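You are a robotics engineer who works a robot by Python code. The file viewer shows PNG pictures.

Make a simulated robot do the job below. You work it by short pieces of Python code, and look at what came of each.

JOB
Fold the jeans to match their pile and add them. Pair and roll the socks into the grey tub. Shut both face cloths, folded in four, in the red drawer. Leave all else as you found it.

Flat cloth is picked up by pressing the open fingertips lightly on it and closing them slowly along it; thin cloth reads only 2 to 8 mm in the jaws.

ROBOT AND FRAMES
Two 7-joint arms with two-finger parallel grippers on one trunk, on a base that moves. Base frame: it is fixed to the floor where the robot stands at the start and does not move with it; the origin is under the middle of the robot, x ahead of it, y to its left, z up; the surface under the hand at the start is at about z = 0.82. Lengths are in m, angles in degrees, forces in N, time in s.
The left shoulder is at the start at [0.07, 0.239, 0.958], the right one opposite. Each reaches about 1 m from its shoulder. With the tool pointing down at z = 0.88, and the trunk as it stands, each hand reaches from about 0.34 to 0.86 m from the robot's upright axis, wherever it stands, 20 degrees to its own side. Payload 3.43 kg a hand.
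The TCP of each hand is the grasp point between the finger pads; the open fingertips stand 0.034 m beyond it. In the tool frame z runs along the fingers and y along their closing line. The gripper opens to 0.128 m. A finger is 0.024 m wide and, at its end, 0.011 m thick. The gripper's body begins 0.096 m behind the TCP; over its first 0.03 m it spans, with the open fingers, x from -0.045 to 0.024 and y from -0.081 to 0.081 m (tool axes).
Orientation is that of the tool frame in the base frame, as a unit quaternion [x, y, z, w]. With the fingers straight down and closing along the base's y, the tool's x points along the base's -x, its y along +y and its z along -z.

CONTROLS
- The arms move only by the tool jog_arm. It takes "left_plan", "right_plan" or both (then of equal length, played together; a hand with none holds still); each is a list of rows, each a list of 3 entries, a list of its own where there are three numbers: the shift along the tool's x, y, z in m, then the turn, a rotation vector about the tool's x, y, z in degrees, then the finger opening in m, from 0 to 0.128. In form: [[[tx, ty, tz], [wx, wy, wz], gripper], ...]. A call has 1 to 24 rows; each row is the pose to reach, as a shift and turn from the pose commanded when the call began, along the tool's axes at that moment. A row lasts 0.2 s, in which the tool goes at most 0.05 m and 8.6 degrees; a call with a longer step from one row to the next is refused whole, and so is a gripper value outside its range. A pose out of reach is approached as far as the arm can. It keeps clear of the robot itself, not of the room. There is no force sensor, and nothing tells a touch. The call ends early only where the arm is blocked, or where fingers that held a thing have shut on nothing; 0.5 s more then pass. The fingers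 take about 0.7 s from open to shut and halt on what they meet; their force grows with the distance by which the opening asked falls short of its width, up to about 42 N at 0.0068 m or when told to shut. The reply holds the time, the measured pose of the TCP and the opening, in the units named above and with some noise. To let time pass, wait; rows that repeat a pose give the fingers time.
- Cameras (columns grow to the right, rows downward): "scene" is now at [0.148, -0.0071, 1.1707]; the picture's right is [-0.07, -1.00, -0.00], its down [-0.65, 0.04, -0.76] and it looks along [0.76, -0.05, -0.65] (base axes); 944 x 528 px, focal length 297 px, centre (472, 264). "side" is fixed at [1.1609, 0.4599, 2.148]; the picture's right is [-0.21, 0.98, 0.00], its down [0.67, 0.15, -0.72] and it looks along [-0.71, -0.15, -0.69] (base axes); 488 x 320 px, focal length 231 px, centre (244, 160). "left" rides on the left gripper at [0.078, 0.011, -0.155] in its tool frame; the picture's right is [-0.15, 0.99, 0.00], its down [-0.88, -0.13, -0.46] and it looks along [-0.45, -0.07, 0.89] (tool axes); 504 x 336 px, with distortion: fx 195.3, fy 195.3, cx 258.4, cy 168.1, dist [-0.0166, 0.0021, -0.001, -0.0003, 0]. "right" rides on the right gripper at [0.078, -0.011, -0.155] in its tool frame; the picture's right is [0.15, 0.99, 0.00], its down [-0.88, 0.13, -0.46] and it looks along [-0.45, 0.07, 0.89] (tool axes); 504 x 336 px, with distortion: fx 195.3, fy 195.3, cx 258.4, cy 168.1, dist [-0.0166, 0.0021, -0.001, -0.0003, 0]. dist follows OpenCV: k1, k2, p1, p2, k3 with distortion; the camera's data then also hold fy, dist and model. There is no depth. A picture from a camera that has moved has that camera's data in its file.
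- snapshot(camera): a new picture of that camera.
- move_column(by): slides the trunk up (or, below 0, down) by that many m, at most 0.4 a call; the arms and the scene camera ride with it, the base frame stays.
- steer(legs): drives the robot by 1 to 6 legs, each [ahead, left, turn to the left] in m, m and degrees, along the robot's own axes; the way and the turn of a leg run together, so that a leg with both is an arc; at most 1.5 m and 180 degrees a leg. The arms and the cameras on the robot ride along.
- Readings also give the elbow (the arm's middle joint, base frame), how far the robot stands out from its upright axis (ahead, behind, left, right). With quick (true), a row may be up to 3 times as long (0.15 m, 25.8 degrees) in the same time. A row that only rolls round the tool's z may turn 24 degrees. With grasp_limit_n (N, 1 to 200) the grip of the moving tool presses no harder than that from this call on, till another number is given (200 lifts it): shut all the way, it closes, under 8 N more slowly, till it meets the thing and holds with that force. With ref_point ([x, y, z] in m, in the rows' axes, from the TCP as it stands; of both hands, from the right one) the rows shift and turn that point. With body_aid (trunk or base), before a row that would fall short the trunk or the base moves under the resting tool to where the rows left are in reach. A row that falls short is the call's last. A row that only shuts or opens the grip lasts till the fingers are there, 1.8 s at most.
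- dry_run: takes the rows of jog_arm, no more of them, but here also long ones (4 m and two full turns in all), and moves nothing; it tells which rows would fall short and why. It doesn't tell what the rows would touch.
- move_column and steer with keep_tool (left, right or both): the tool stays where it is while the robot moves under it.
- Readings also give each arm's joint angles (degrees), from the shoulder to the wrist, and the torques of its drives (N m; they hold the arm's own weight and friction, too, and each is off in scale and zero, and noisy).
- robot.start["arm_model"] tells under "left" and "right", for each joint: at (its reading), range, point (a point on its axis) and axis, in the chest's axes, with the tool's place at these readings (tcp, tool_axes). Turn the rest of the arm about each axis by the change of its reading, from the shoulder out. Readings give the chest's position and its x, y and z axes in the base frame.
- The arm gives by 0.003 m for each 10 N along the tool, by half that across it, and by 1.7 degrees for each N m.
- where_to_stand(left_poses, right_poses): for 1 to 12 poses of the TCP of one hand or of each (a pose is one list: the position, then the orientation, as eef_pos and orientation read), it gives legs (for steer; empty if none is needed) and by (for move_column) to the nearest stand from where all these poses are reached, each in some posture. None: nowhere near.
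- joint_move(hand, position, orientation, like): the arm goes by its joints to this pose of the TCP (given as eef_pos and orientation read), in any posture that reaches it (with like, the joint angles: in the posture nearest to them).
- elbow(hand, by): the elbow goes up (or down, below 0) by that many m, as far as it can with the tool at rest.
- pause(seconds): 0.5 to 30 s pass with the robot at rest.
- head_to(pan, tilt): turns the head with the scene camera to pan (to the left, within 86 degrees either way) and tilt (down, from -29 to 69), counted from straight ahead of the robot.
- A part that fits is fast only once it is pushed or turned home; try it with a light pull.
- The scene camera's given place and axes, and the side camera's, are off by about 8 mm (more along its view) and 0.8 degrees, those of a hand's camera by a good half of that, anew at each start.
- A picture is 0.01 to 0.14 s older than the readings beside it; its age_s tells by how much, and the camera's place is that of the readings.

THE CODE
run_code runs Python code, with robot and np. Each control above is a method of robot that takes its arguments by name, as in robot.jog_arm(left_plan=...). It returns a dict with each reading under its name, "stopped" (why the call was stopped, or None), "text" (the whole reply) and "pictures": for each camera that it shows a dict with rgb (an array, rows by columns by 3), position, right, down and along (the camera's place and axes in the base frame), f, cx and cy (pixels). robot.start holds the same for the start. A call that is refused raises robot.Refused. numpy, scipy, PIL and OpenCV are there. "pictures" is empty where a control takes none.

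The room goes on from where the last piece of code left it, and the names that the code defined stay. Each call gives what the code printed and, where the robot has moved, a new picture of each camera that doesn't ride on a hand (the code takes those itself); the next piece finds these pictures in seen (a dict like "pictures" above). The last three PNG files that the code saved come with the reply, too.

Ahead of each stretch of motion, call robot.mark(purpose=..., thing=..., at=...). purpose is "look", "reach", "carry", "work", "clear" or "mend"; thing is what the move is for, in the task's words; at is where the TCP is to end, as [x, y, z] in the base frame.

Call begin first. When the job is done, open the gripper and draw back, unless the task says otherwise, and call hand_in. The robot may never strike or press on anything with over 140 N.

Request:
begin()

```text
The code runs in /workdir/runs/start0.
time: 0.0
left_eef_pos: [0.7052, 0.1574, 0.9472]
left_orientation: [0.0, 1.0, 0.001, -0.001]
left_grip_width: 0.1279
left_joint angles: [116.6, 21.6, -103.7, 67.2, -66.2, 96.5, -136.0]
left_joint torques: [27.12, -1.26, 9.39, -4.18, -0.07, -0.02, 0.0]
left_elbow: [0.44, 0.368, 1.135]
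right_eef_pos: [0.6192, -0.3633, 0.9488]
right_orientation: [0.0, 1.0, 0.0, -0.002]
right_grip_width: 0.1279
right_joint angles: [125.1, 47.7, -109.9, 86.8, -67.5, 98.2, -143.4]
right_joint torques: [20.08, -9.59, 8.44, -2.87, -0.13, 0.0, -0.01]
right_elbow: [0.331, -0.536, 1.128]
trunk travel left (down, up): [-0.438, 0.502]
robot x, y, heading: [0.0039, 0.0015, -0.0]
stands out: [0.76, 0.3, 0.45, 0.62]
chest position: [0.0043, -0.0008, 0.9577]
chest axes: [[1.0, 0.0, -0.0045], [0.0, 1.0, 0.0008], [0.0045, -0.0008, 1.0]]
head pan, tilt: [-3.8, 40.1]
at 0 s; pictures: scene, side
```

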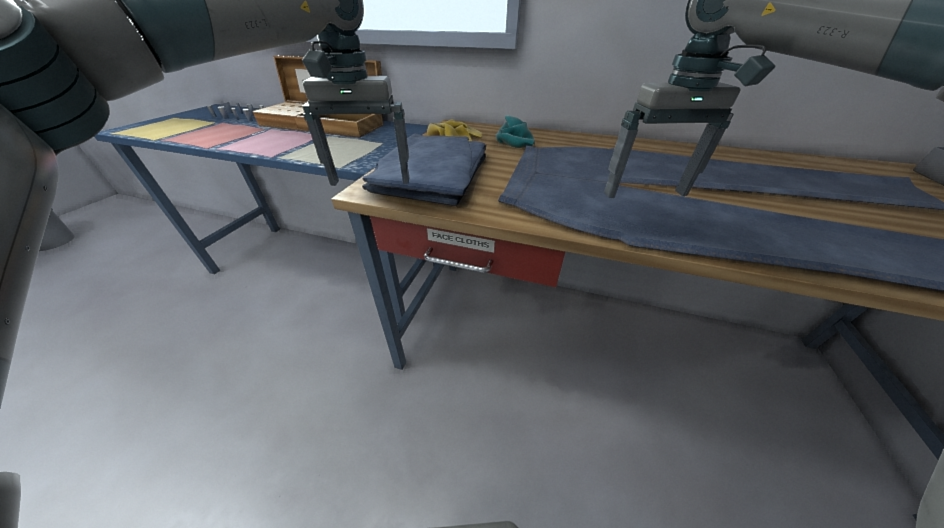

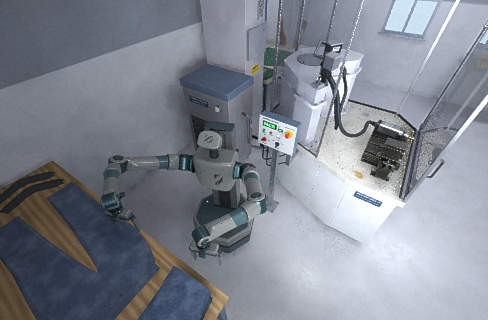

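```python
from PIL import Image
import cv2, json
print(robot.start.keys())
print({k:v for k,v in robot.start.items() if k not in('pictures','text')})
def save(p,name,scale=1,crop=None):
    im=Image.fromarray(p['rgb'] if isinstance(p,dict) else p)
    if crop: im=im.crop(crop)
    im=im.resize((int(im.width*scale),int(im.height*scale)),Image.LANCZOS)
    im.save(name)
S=robot.start['pictures']
print({k:v for k,v in S['scene'].items() if k!='rgb'})
save(S['scene'],'a.png',2)
save(S['side'],'b.png',3)
l=robot.snapshot(camera='left'); r=robot.snapshot(camera='right')
print(l['text'])
save(np.vstack([l['pictures']['left']['rgb'],r['pictures']['right']['rgb']]),'c.png',2)
```

```text
dict_keys(['stopped', 'text', 'time', 'left_eef_pos', 'left_orientation', 'left_grip_width', 'left_joint angles', 'left_joint torques', 'left_elbow', 'right_eef_pos', 'right_orientation', 'right_grip_width', 'right_joint angles', 'right_joint torques', 'right_elbow', 'trunk travel left (down, up)', 'robot x, y, heading', 'stands out', 'chest position', 'chest axes', 'head pan, tilt', 'pictures', 'arm_model'])
{'stopped': None, 'time': 0.0, 'left_eef_pos': [0.7052, 0.1574, 0.9472], 'left_orientation': [0.0, 1.0, 0.001, -0.001], 'left_grip_width': 0.1279, 'left_joint angles': [116.6, 21.6, -103.7, 67.2, -66.2, 96.5, -136.0], 'left_joint torques': [27.12, -1.26, 9.39, -4.18, -0.07, -0.02, 0.0], 'left_elbow': [0.44, 0.368, 1.135], 'right_eef_pos': [0.6192, -0.3633, 0.9488], 'right_orientation': [0.0, 1.0, 0.0, -0.002], 'right_grip_width': 0.1279, 'right_joint angles': [125.1, 47.7, -109.9, 86.8, -67.5, 98.2, -143.4], 'right_joint torques': [20.08, -9.59, 8.44, -2.87, -0.13, 0.0, -0.01], 'right_elbow': [0.331, -0.536, 1.128], 'trunk travel left (down, up)': [-0.438, 0.502], 'robot x, y, heading': [0.0039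, 0.0015, -0.0], 'stands out': [0.76, 0.3, 0.45, 0.62], 'chest position': [0.0043, -0.0008, 0.9577], 'chest axes': [[1.0, 0.0, -0.0045], [0.0, 1.0, 0.0008], [0.0045, -0.0008, 1.0]], 'head pan, tilt': [-3.8, 40.1], 'arm_model': {'left': {'at': [116.61, 21.61, -103.65, 67.16, -66.16, 96.5, -136.0], 'range': [[-66.0, 170.0], [-23.0, 147.0], [-147.0, 147.0], [2.0, 144.0], [-164.0, 164.0], [-115.0, 115.0], [-172.0, 172.0]], 'point': [[0.0657, 0.1641, 0.0005], [0.0657, 0.2402, 0.0005], [0.1723, 0.2876, 0.0544], [0.4349, 0.3687, 0.1788], [0.5314, 0.3169, 0.2048], [0.6949, 0.1591, 0.232], [0.6953, 0.1591, 0.177]], 'axis': [[0.0, -1.0, 0.0008], [-0.452, 0.0008, 0.892], [-0.8293, -0.3687, -0.4199], [0.3617, 0.2187, -0.9063], [-0.7144, 0.6896, -0.1187], [0.6941, 0.7199, 0.0047], [-0.0073, 0.0005, 1.0]], 'slides': [False, False, False, False, False, False, False], 'tcp': [0.6966, 0.159, -0.004], 'tool_axes': [[-1.0, -0.0008, -0.0073], [-0.0008, 1.0, -0.0005], [0.0073, -0.0005, -1.0]]}, 'right': {'at': [125.14, 47.72, -109.94, 86.84, -67.54, 98.17, -143.37], 'range': [[-66.0, 170.0], [-23.0, 147.0], [-147.0, 147.0], [2.0, 144.0], [-164.0, 164.0], [-115.0, 115.0], [-172.0, 172.0]], 'point': [[0.0657, -0.1625, 0.0008], [0.0657, -0.2386, 0.0009], [0.1361, -0.3337, 0.051], [0.3255, -0.5348, 0.1721], [0.4275, -0.4965, 0.2003], [0.6092, -0.3613, 0.2337], [0.6095, -0.3614, 0.1787]], 'axis': [[0.0, -1.0, 0.0008], [0.5793, -0.0007, -0.8151], [0.5483, -0.7396, 0.3903], [-0.3388, 0.2302, 0.9122], [0.7936, 0.5907, 0.1457], [-0.5964, 0.8027, -0.0052], [0.0061, -0.002, -1.0]], 'slides': [False, False, False, False, False, False, False], 'tcp': [0.6106, -0.3617, -0.0023], 'tool_axes': [[-1.0, 0.0002, -0.0061], [0.0002, 1.0, -0.002], [0.0061, -0.002, -1.0]]}}}
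{'position': array([ 0.148 , -0.0071,  1.1707]), 'right': array([-6.540e-02, -9.979e-01, -5.000e-04]), 'down': array([-0.6467,  0.0428, -0.7616]), 'along': array([ 0.7599, -0.0495, -0.6481]), 'f': 296.6, 'cx': 472.0, 'cy': 264.0, 'age_s': 0.107}
taken
at 0 s; pictures: a.png, b.png, c.png
```

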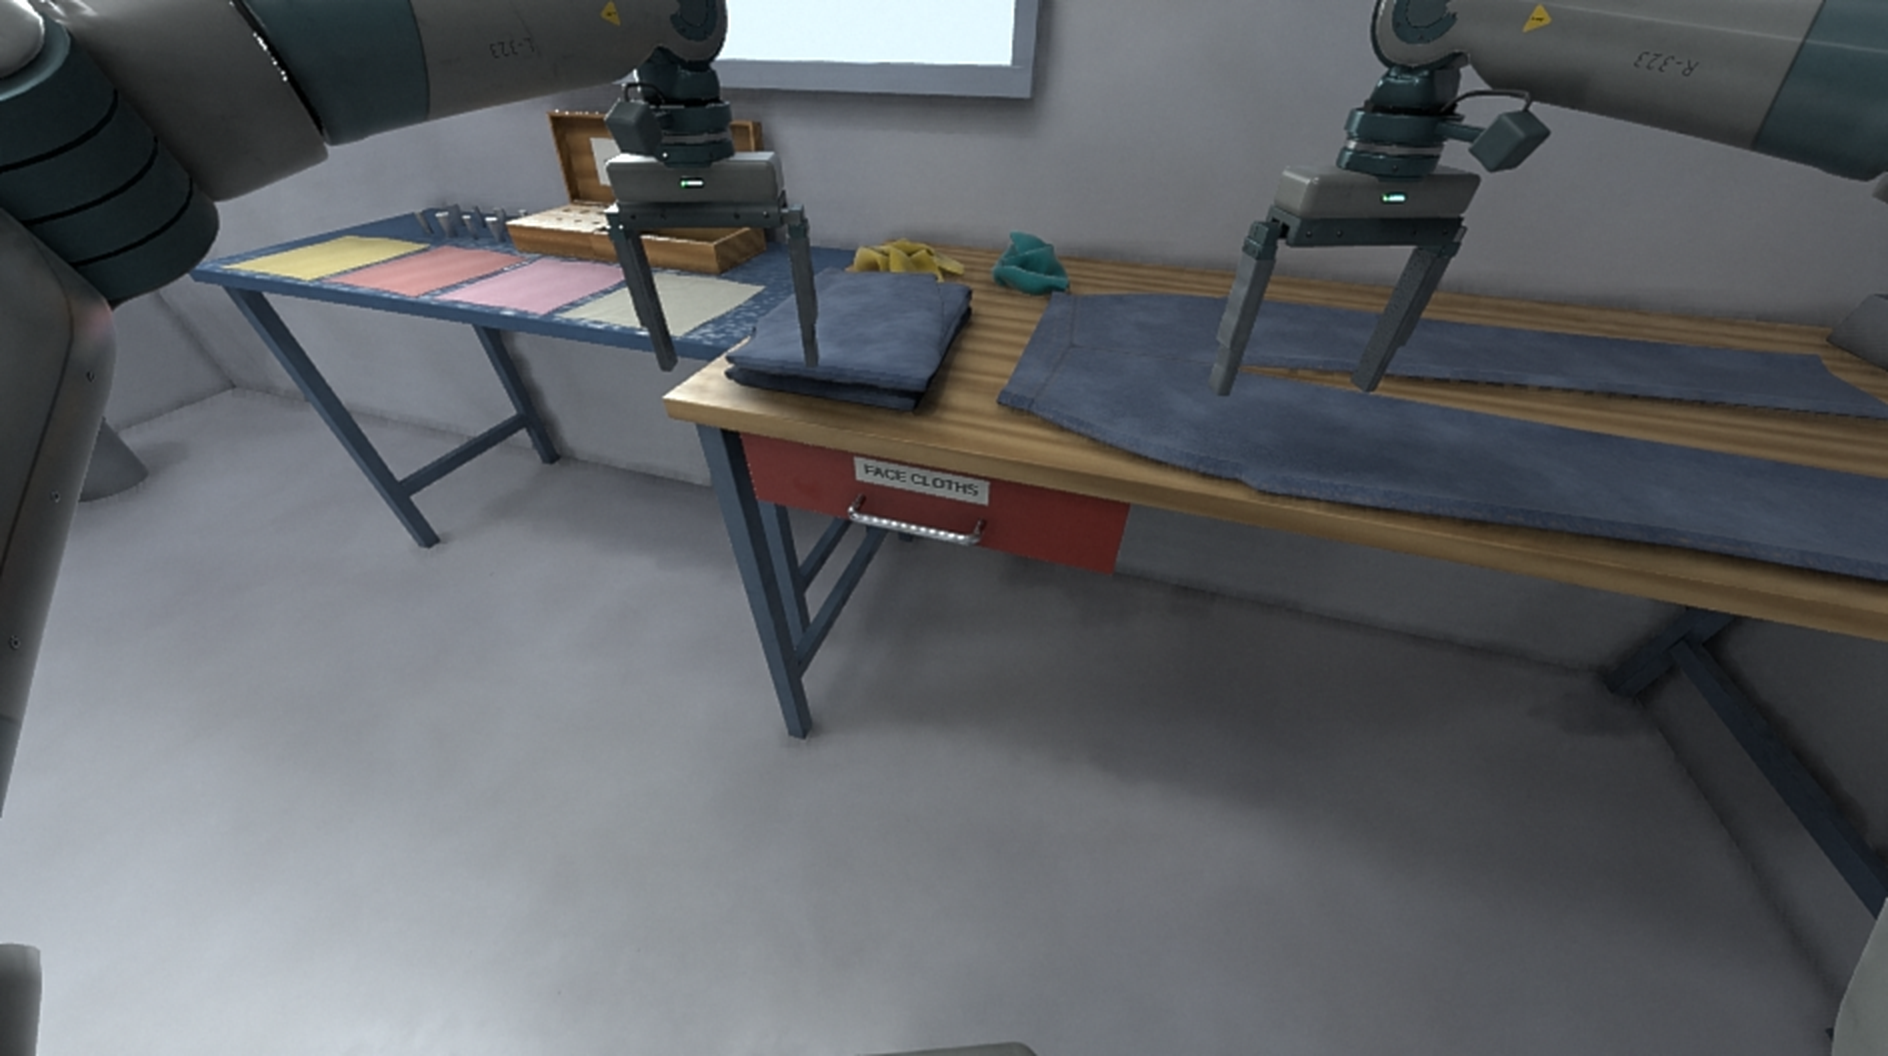

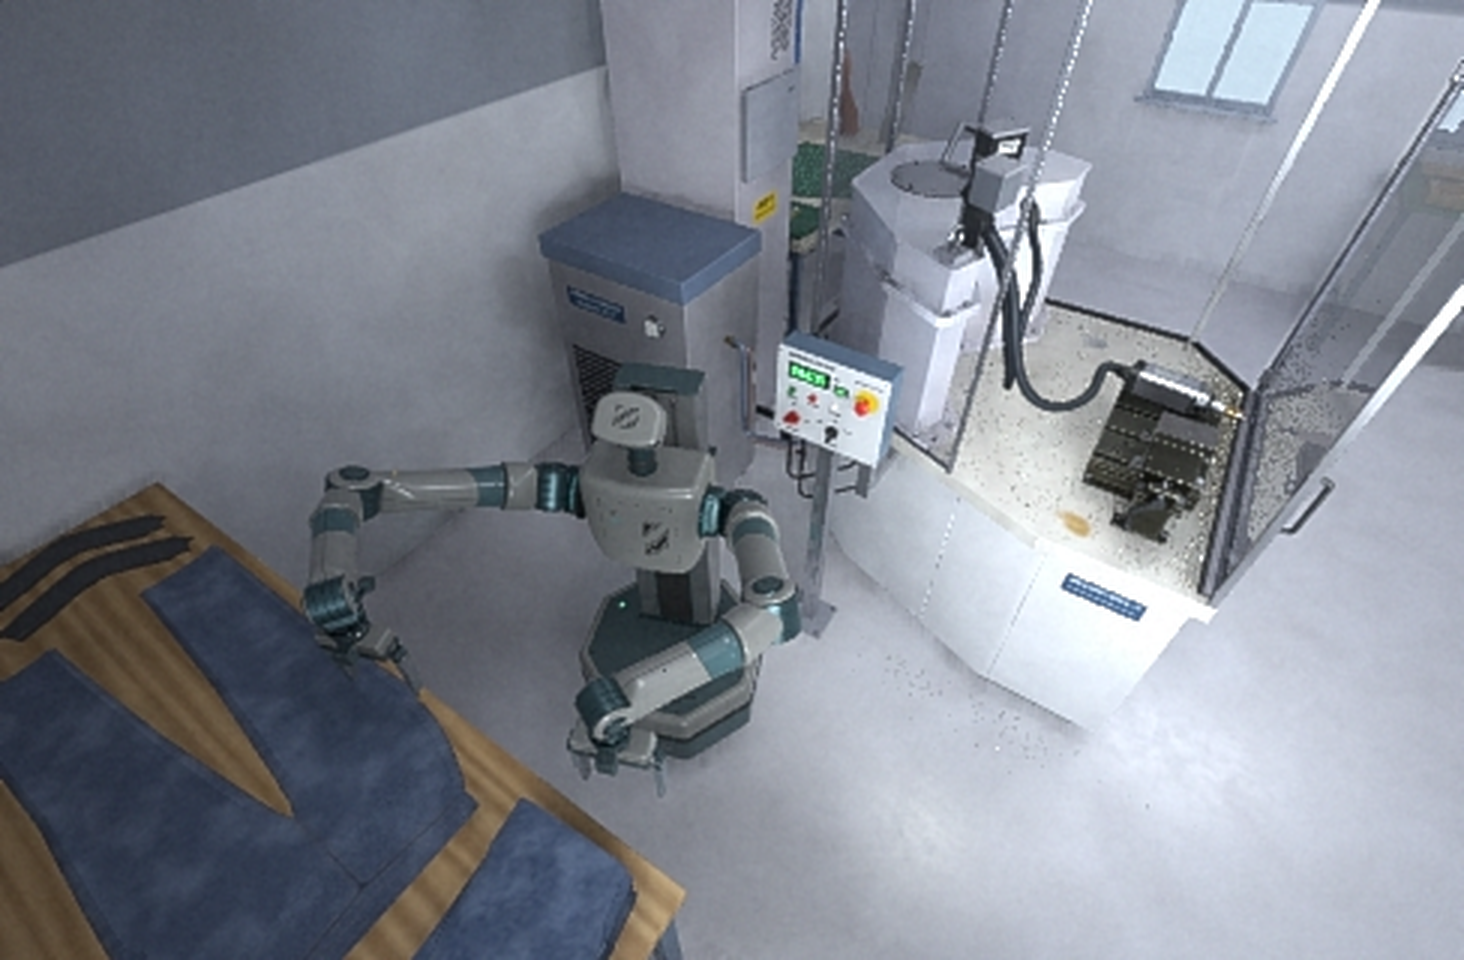

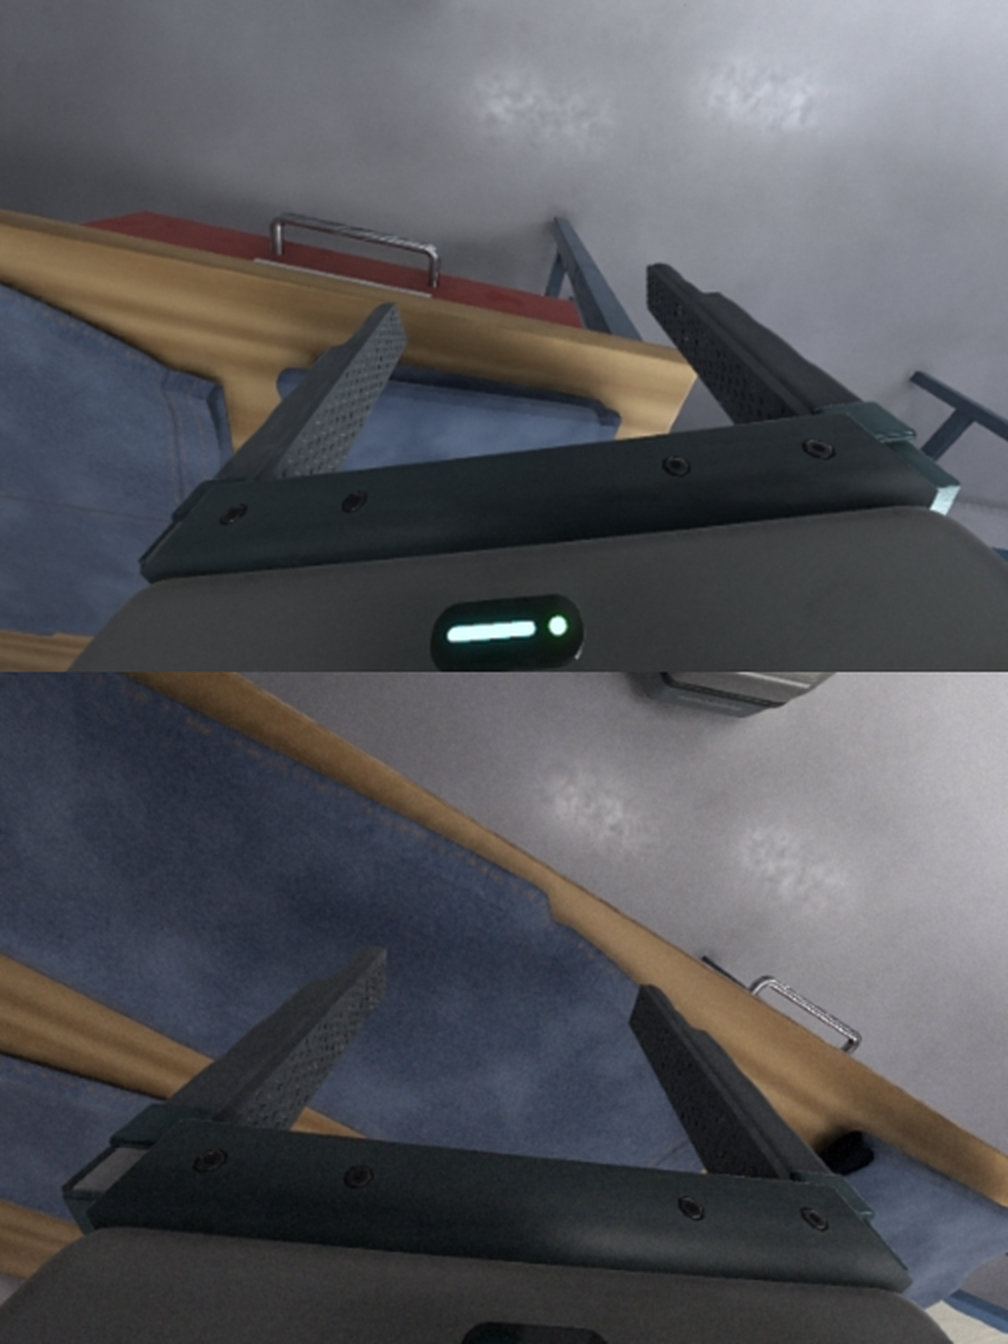

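```python
from scipy.spatial.transform import Rotation as Rot
np.set_printoptions(precision=4,suppress=True,linewidth=150)
def ray(p,u,v):
    if 'dist' in p and p['dist'] is not None:
        K=np.array([[p['f'],0,p['cx']],[0,p.get('fy',p['f']),p['cy']],[0,0,1.]])
        x,y=cv2.undistortPoints(np.array([[[u,v]]],float),K,np.array(p['dist'],float))[0,0]
    else:
        x=(u-p['cx'])/p['f']; y=(v-p['cy'])/p['f']
    d=np.array(p['along'])+x*np.array(p['right'])+y*np.array(p['down'])
    return np.array(p['position'],float),d
def hit(p,u,v,z=0.82):
    o,d=ray(p,u,v); t=(z-o[2])/d[2]; return o+t*d
def proj(p,X):
    X=np.atleast_2d(np.array(X,float))-np.array(p['position'])
    zc=X@np.array(p['along']); x=X@np.array(p['right'])/zc; y=X@np.array(p['down'])/zc
    if 'dist' in p and p['dist'] is not None:
        k1,k2,p1,p2,k3=p['dist']; r2=x*x+y*y; f=1+k1*r2+k2*r2*r2+k3*r2**3
        x,y=x*f+2*p1*x*y+p2*(r2+2*x*x), y*f+p1*(r2+2*y*y)+2*p2*x*y
    return np.stack([p['cx']+p['f']*x,p['cy']+p.get('fy',p['f'])*y],1),zc
sc=S['scene']; sd=S['side']
for n,(u,v) in dict(corner=(664,400),edgeR=(1888,606),edgeM=(1130,485),backL=(905,243),backR=(1830,327),waistN=(998,401),waistF=(1051,294),crotch=(1240,367),hemFar_out=(1818,355),yellow=(905,270),teal=(1030,280),pileNL=(726,378),pileNR=(915,410),pileFR=(970,318)).items():
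    print(n,hit(sc,u/2,v/2))
for n,(u,v) in dict(cornerL=(686,892),cornerR=(160,483),waistN=(477,803),crotch=(293,816),hemN_out=(215,546),hemN_in=(141,594),hemF_in=(51,650),sock1=(165,522),sock2=(192,544)).items():
    print('side',n,hit(sd,u/3,v/3))
print({k:v for k,v in l['pictures']['left'].items() if k!='rgb'})
```

```text
corner [0.8228 0.2919 0.82  ]
edgeR [ 0.4152 -0.7712  0.82  ]
edgeM [ 0.613  -0.2232  0.82  ]
backL [ 1.484  -0.0126  0.82  ]
backR [ 0.9389 -1.4021  0.82  ]
waistN [ 0.7932 -0.1152  0.82  ]
waistF [ 1.1597 -0.2556  0.82  ]
crotch [ 0.8649 -0.451   0.82  ]
hemFar_out [ 0.8483 -1.2664  0.82  ]
yellow [ 1.3052 -0.0099  0.82  ]
teal [ 1.2336 -0.2326  0.82  ]
pileNL [0.8777 0.2289 0.82  ]
pileNR [ 0.7778 -0.0136  0.82  ]
pileFR [ 1.0615 -0.1075  0.82  ]
side cornerL [0.814  0.3037 0.82  ]
side cornerR [ 0.1481 -1.3791  0.82  ]
side waistN [ 0.7538 -0.1156  0.82  ]
side crotch [ 0.8474 -0.4355  0.82  ]
side hemN_out [ 0.3135 -1.0607  0.82  ]
side hemN_in [ 0.4799 -1.121   0.82  ]
side hemF_in [ 0.6515 -1.1904  0.82  ]
side sock1 [ 0.2701 -1.2494  0.82  ]
side sock2 [ 0.3201 -1.1225  0.82  ]
{'position': array([0.6275, 0.1696, 1.1022]), 'right': array([0.145 , 0.9894, 0.0006]), 'down': array([ 0.8819, -0.1295,  0.4533]), 'along': array([ 0.4486, -0.0652, -0.8914]), 'f': 195.3, 'cx': 258.4, 'cy': 168.1, 'fy': 195.3, 'dist': array([-0.0166,  0.0021, -0.001 , -0.0003,  0.    ]), 'model': 'radial', 'age_s': 0.131}
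at 0 s; pictures: none, as the robot has not moved
```

```python
robot.mark(purpose="look",thing="the table with jeans, pile, socks and tub",at=[0.705,0.157,1.32])
r=robot.move_column(by=0.38); print(r['text'])
r=robot.head_to(pan=-30,tilt=40); print(r['text'])
p1=robot.snapshot(camera='scene')['pictures']['scene']
save(p1,'a.png',2)
```

```text
time: 5.0
left_eef_pos: [0.7063, 0.1576, 1.3257]
left_orientation: [-0.001, 1.0, 0.001, -0.002]
left_grip_width: 0.1279
left_joint angles: [116.5, 21.8, -103.7, 67.5, -66.2, 96.4, -135.8]
left_joint torques: [27.19, -1.7, 9.2, -3.92, 0.02, -0.06, 0.07]
left_elbow: [0.44, 0.369, 1.514]
right_eef_pos: [0.62, -0.3634, 1.3275]
right_orientation: [0.0, 1.0, 0.0, -0.003]
right_grip_width: 0.1279
right_joint angles: [125.0, 47.9, -109.8, 87.1, -67.6, 98.1, -143.2]
right_joint torques: [19.84, -9.15, 8.61, -2.64, -0.13, 0.09, 0.03]
right_elbow: [0.33, -0.537, 1.507]
trunk travel left (down, up): [-0.818, 0.122]
robot x, y, heading: [0.0039, 0.0015, -0.0]
stands out: [0.76, 0.3, 0.45, 0.62]
chest position: [0.0062, -0.0011, 1.338]
chest axes: [[1.0, 0.0, -0.0046], [0.0, 1.0, 0.0008], [0.0046, -0.0008, 1.0]]
head pan, tilt: [-3.8, 40.1]
time: 6.3
left_eef_pos: [0.7057, 0.1571, 1.3271]
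left_orientation: [0.0, 1.0, 0.001, -0.002]
left_grip_width: 0.1279
left_joint angles: [116.6, 21.7, -103.7, 67.5, -66.1, 96.5, -135.8]
left_joint torques: [26.59, -1.08, 9.35, -4.27, -0.03, 0.04, 0.0]
left_elbow: [0.44, 0.369, 1.515]
right_eef_pos: [0.6195, -0.3639, 1.3287]
right_orientation: [0.0, 1.0, 0.0, -0.002]
right_grip_width: 0.1279
right_joint angles: [125.1, 47.9, -109.8, 87.1, -67.6, 98.3, -143.2]
right_joint torques: [19.95, -9.5, 8.18, -3.0, -0.15, 0.03, 0.05]
right_elbow: [0.33, -0.537, 1.507]
trunk travel left (down, up): [-0.818, 0.122]
robot x, y, heading: [0.0039, 0.0015, -0.0]
stands out: [0.76, 0.3, 0.45, 0.62]
chest position: [0.0061, -0.0011, 1.3379]
chest axes: [[1.0, 0.0, -0.0046], [0.0, 1.0, 0.0008], [0.0046, -0.0008, 1.0]]
head pan, tilt: [-30.1, 40.1]
at 6 s; pictures: scene, side, a.png
```

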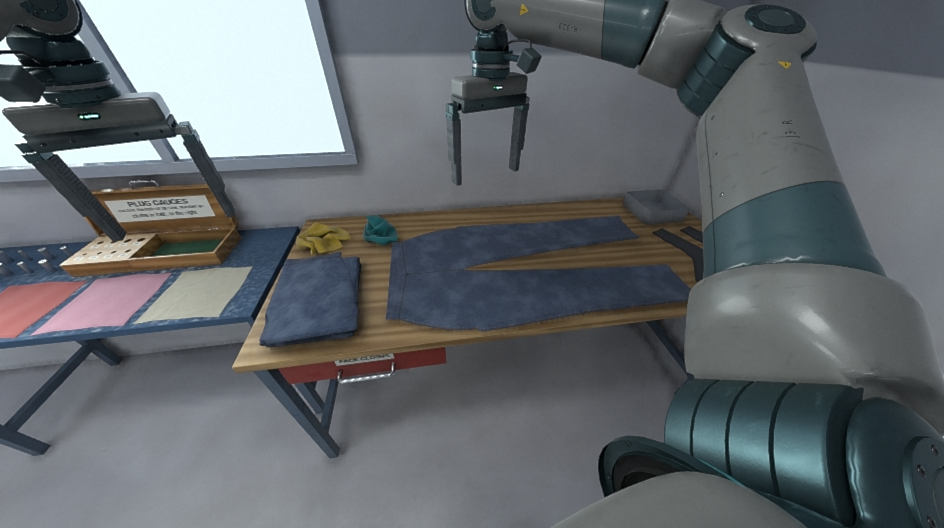

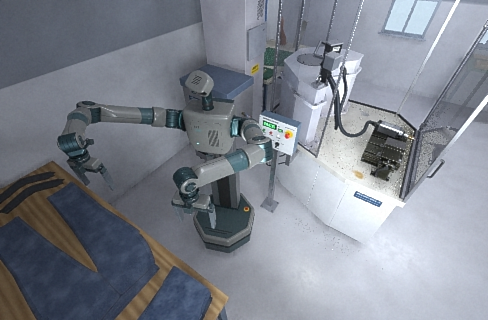

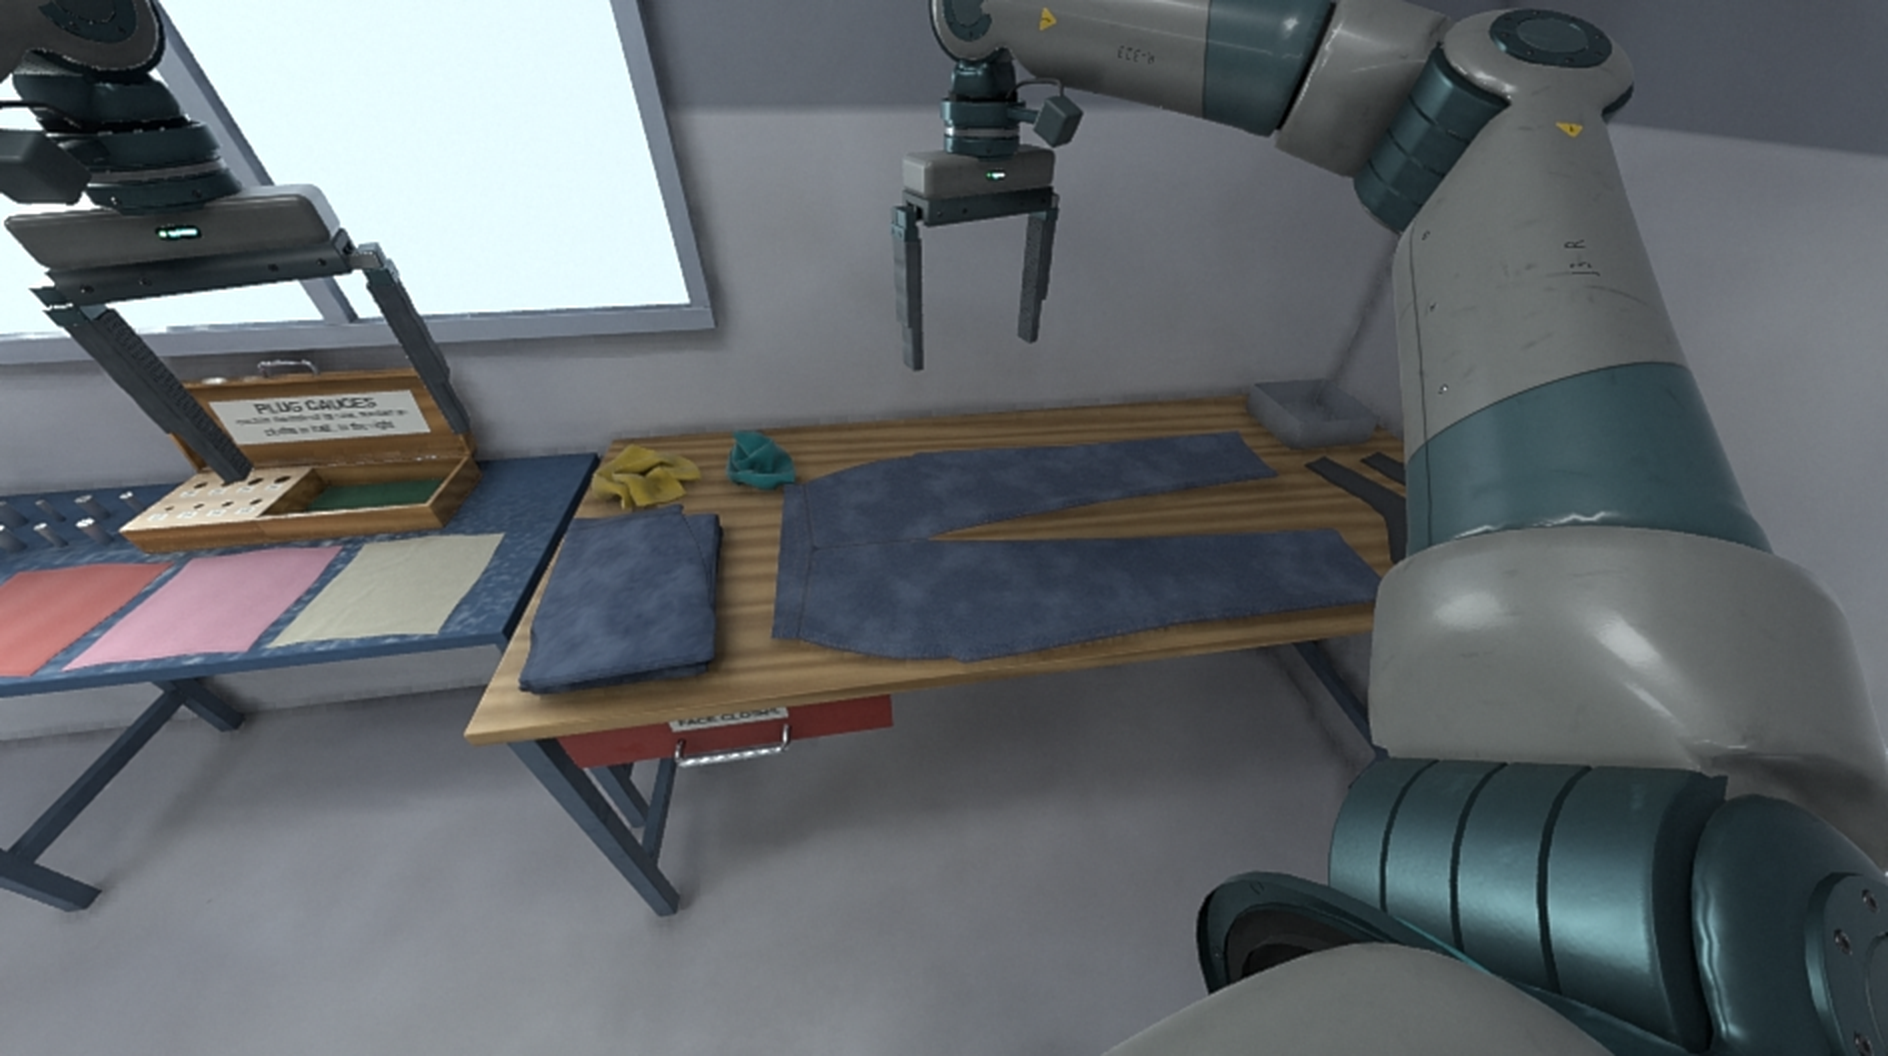

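```python
def snap(cam,n=1):
    ps=[robot.snapshot(camera=cam)['pictures'][cam] for _ in range(n)]
    p=dict(ps[-1]); p['rgb']=np.mean([q['rgb'].astype(float) for q in ps],0).round().astype(np.uint8)
    for k in('position','right','down','along'): p[k]=np.mean([q[k] for q in ps],0)
    return p
for n,(u,v) in dict(corner=(466,736),edgeR=(1374,620),backL=(613,441),backR=(1245,396)).items():
    print(n,hit(p1,u/2,v/2))
A=hit(p1,233,368);B=hit(p1,687,310)
TH=np.degrees(np.arctan2(*(A-B)[[1,0]]))-90; print(TH)
# table frame: X = depth into table, Y = left along the edge; origin near-left corner
T0=np.array([A[0],A[1],0]); TH=-21.6
RT=Rot.from_euler('z',TH,degrees=True)
def W(p): return RT.apply(np.array(p,float))+T0
def Tb(p): return RT.inv().apply(np.array(p,float)-T0)
def top(p,name,x0=-0.1,x1=0.85,y0=0.1,y1=-1.95,res=0.001,z=0.82,grid=0.1,gain=1.0,pts=None):
    ys=np.arange(y0,y1,-res); xs=np.arange(x1,x0,-res)
    YY,XX=np.meshgrid(ys,xs)
    P=W(np.stack([XX.ravel(),YY.ravel(),np.full(XX.size,z)],1))
    uv,zc=proj(p,P); uv[zc<0.01]=-10
    im=cv2.remap(p['rgb'],uv[:,0].reshape(XX.shape).astype(np.float32),uv[:,1].reshape(XX.shape).astype(np.float32),cv2.INTER_CUBIC)
    im=np.clip(im.astype(float)*gain,0,255).astype(np.uint8)
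    if grid:
        ov=im.copy()
        for gx in np.arange(np.ceil(x0/grid)*grid,x1,grid):
            rr=int(round((x1-gx)/res)); cv2.line(ov,(0,rr),(im.shape[1],rr),(255,255,255),1)
        for gy in np.arange(np.ceil(y1/grid)*grid,y0,grid):
            c=int(round((y0-gy)/res)); cv2.line(ov,(c,0),(c,im.shape[0]),(255,255,255),1)
        im=cv2.addWeighted(ov,0.25,im,0.75,0)
        for gx in np.arange(np.ceil(x0/grid)*grid,x1,grid):
            rr=int(round((x1-gx)/res)); cv2.putText(im,'%.2f'%gx,(2,rr-2),0,0.45,(255,255,0),1)
        for gy in np.arange(np.ceil(y1/grid)*grid,y0,grid):
            c=int(round((y0-gy)/res)); cv2.putText(im,'%.2f'%gy,(c+2,14),0,0.45,(255,255,0),1)
    if pts is not None:
        for q in pts: cv2.circle(im,(int((y0-q[1])/res),int((x1-q[0])/res)),4,(255,0,0),1)
    if name: Image.fromarray(im).save(name)
    return im
p1=snap('scene',6); sd1=snap('side',6)
top(p1,'a.png',gain=1.4,res=0.0011); top(sd1,'b.png',gain=1.4,res=0.0011)
save(p1,'c.png',7,(230,200,420,380))
print('robot in table frame',Tb([0,0,0]))
```

```text
corner [0.8289 0.2936 0.82  ]
edgeR [ 0.3371 -0.9659  0.82  ]
backL [1.5287 0.0238 0.82  ]
backR [ 0.9491 -1.4179  0.82  ]
-21.329220132482988
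robot in table frame [-0.6626 -0.5781  0.    ]
at 6 s; pictures: a.png, b.png, c.png
```

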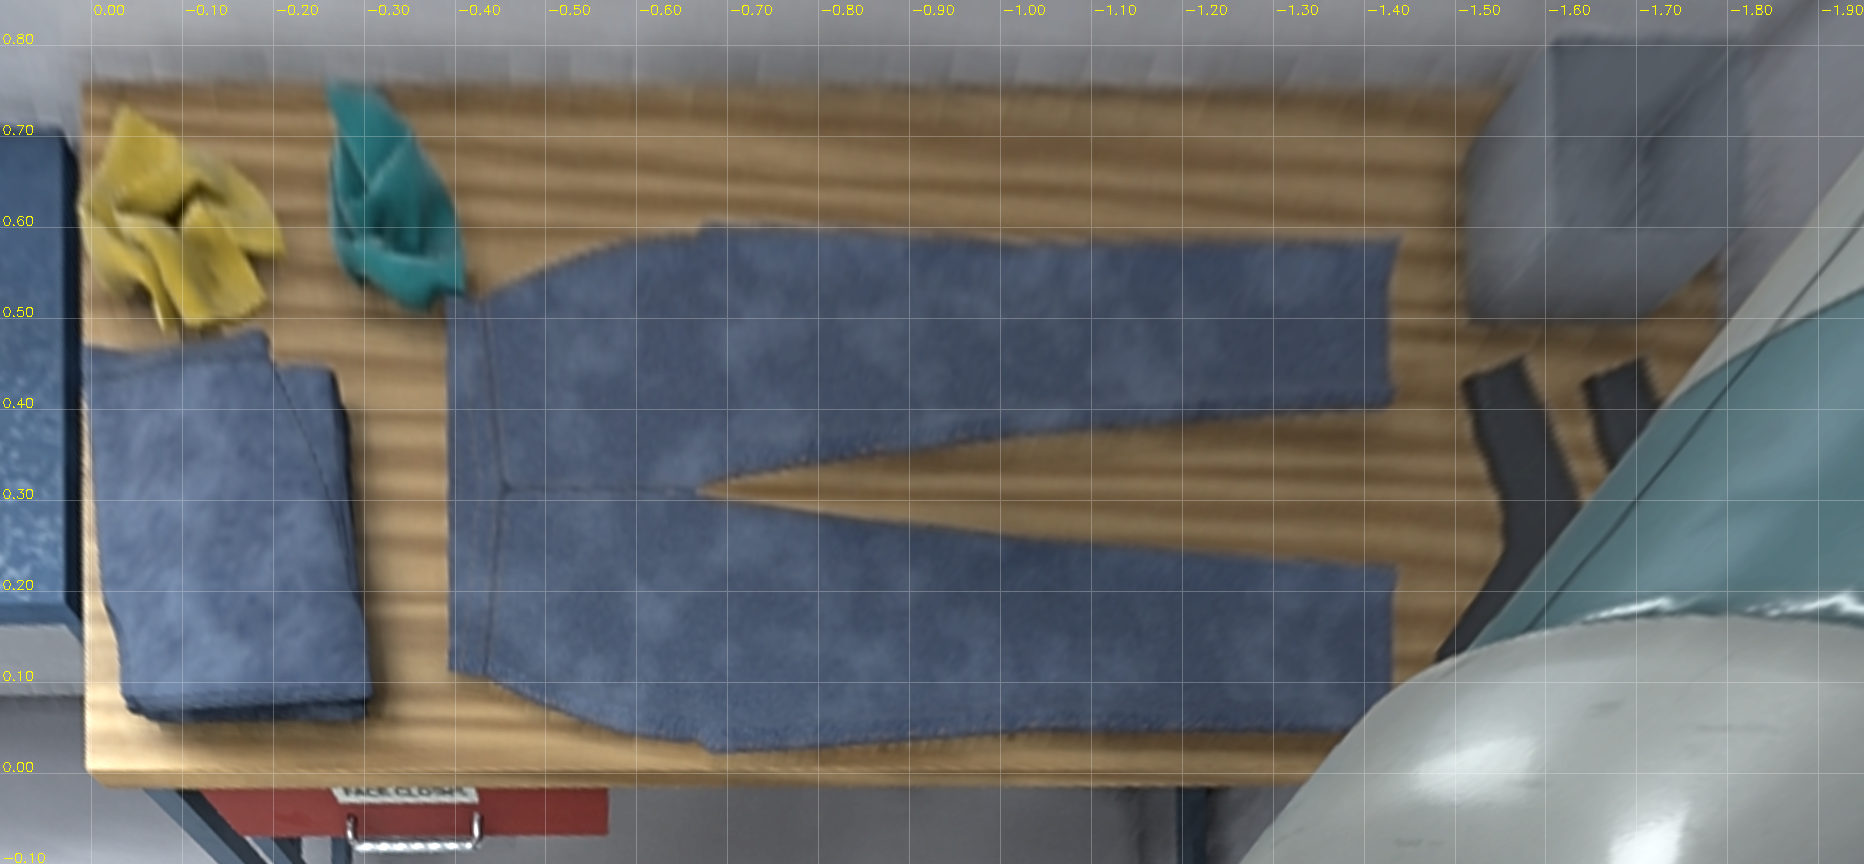

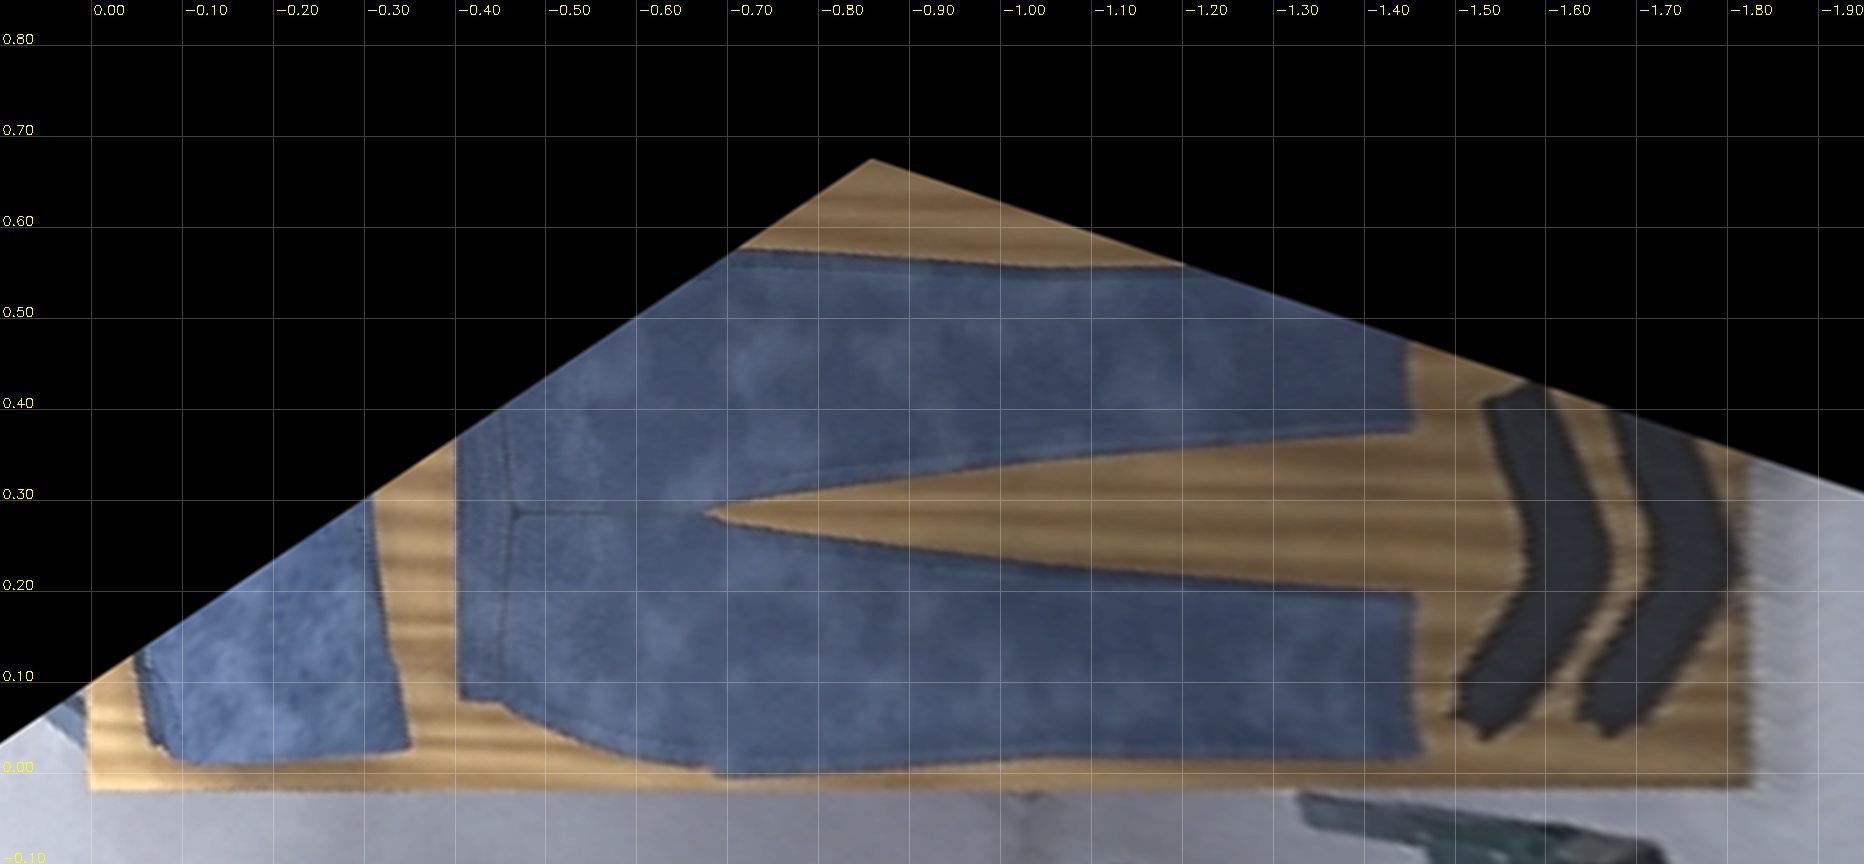

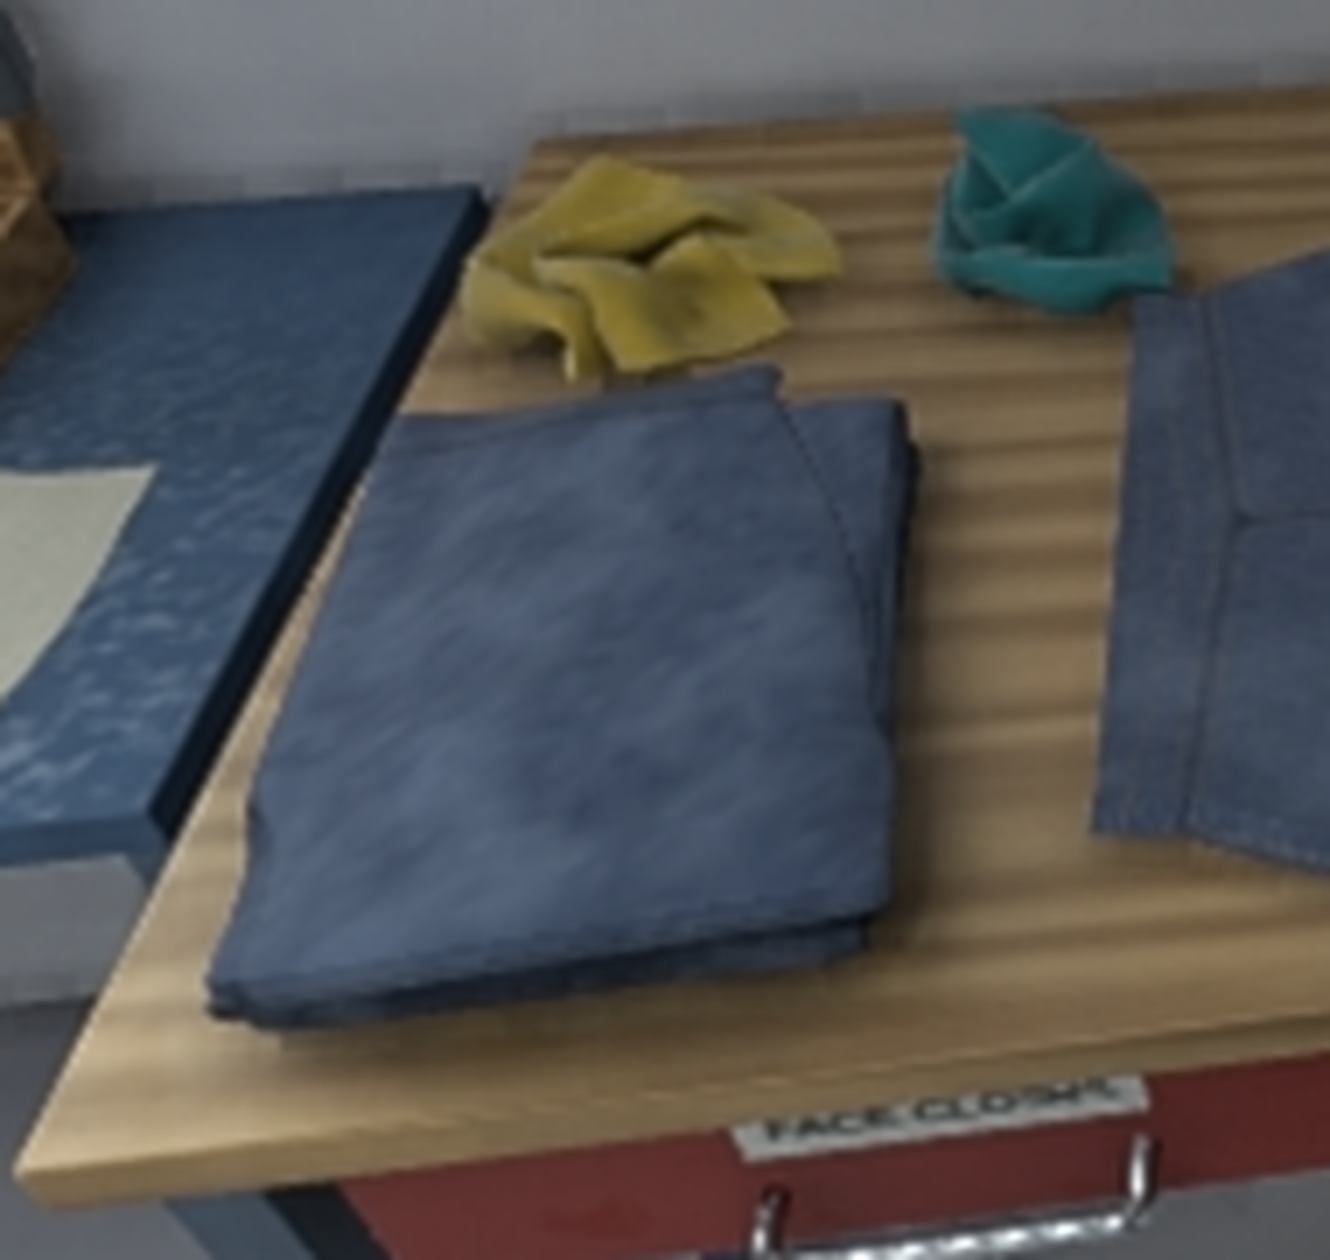

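```python
st=robot.snapshot(camera='scene'); print(st.keys())
def tips(pos,q,w):
    R=Rot.from_quat(q); out=[]
    for s in(-1,1):
        for dx in(-0.012,0.012):
            for dy in(0,0.011):
                out.append(np.array(pos)+R.apply([dx,s*(w/2+dy),0.034]))
    return np.array(out)
def crop_pts(p,uv,c,half=20,k=10,gain=1.3):
    c=np.round(c).astype(int)
    im=Image.fromarray(np.clip(p['rgb']*gain,0,255).astype(np.uint8)).crop((c[0]-half,c[1]-half,c[0]+half,c[1]+half)).resize((2*half*k,2*half*k),Image.BICUBIC)
    a=np.array(im)
    for u,v in uv:
        cv2.circle(a,(int((u-c[0]+half)*k),int((v-c[1]+half)*k)),3,(255,0,0),-1)
    return a
rows=[]
for p,rd in((sc,robot.start),(p1,r)):
    row=[]
    for h in('left','right'):
        uv,_=proj(p,tips(rd[h+'_eef_pos'],rd[h+'_orientation'],0.128))
        for s in(0,1):
            u=uv[4*s:4*s+4]; row.append(crop_pts(p,u,u.mean(0))); print(h,s,u.mean(0))
    rows.append(np.hstack(row))
Image.fromarray(np.vstack(rows)).save('a.png')
save(sd1,'b.png',6,(140,60,300,260))
```

```text
dict_keys(['stopped', 'text', 'taken', 'pictures'])
left 0 [405.5533 183.0027]
left 1 [333.6172 184.9564]
right 0 [686.6041 194.3955]
right 1 [612.8585 196.7865]
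left 0 [228.1722 216.8182]
left 1 [116.4999 241.4823]
right 0 [515.1089 170.2816]
right 1 [457.3397 184.7295]
at 6 s; pictures: a.png, b.png
```

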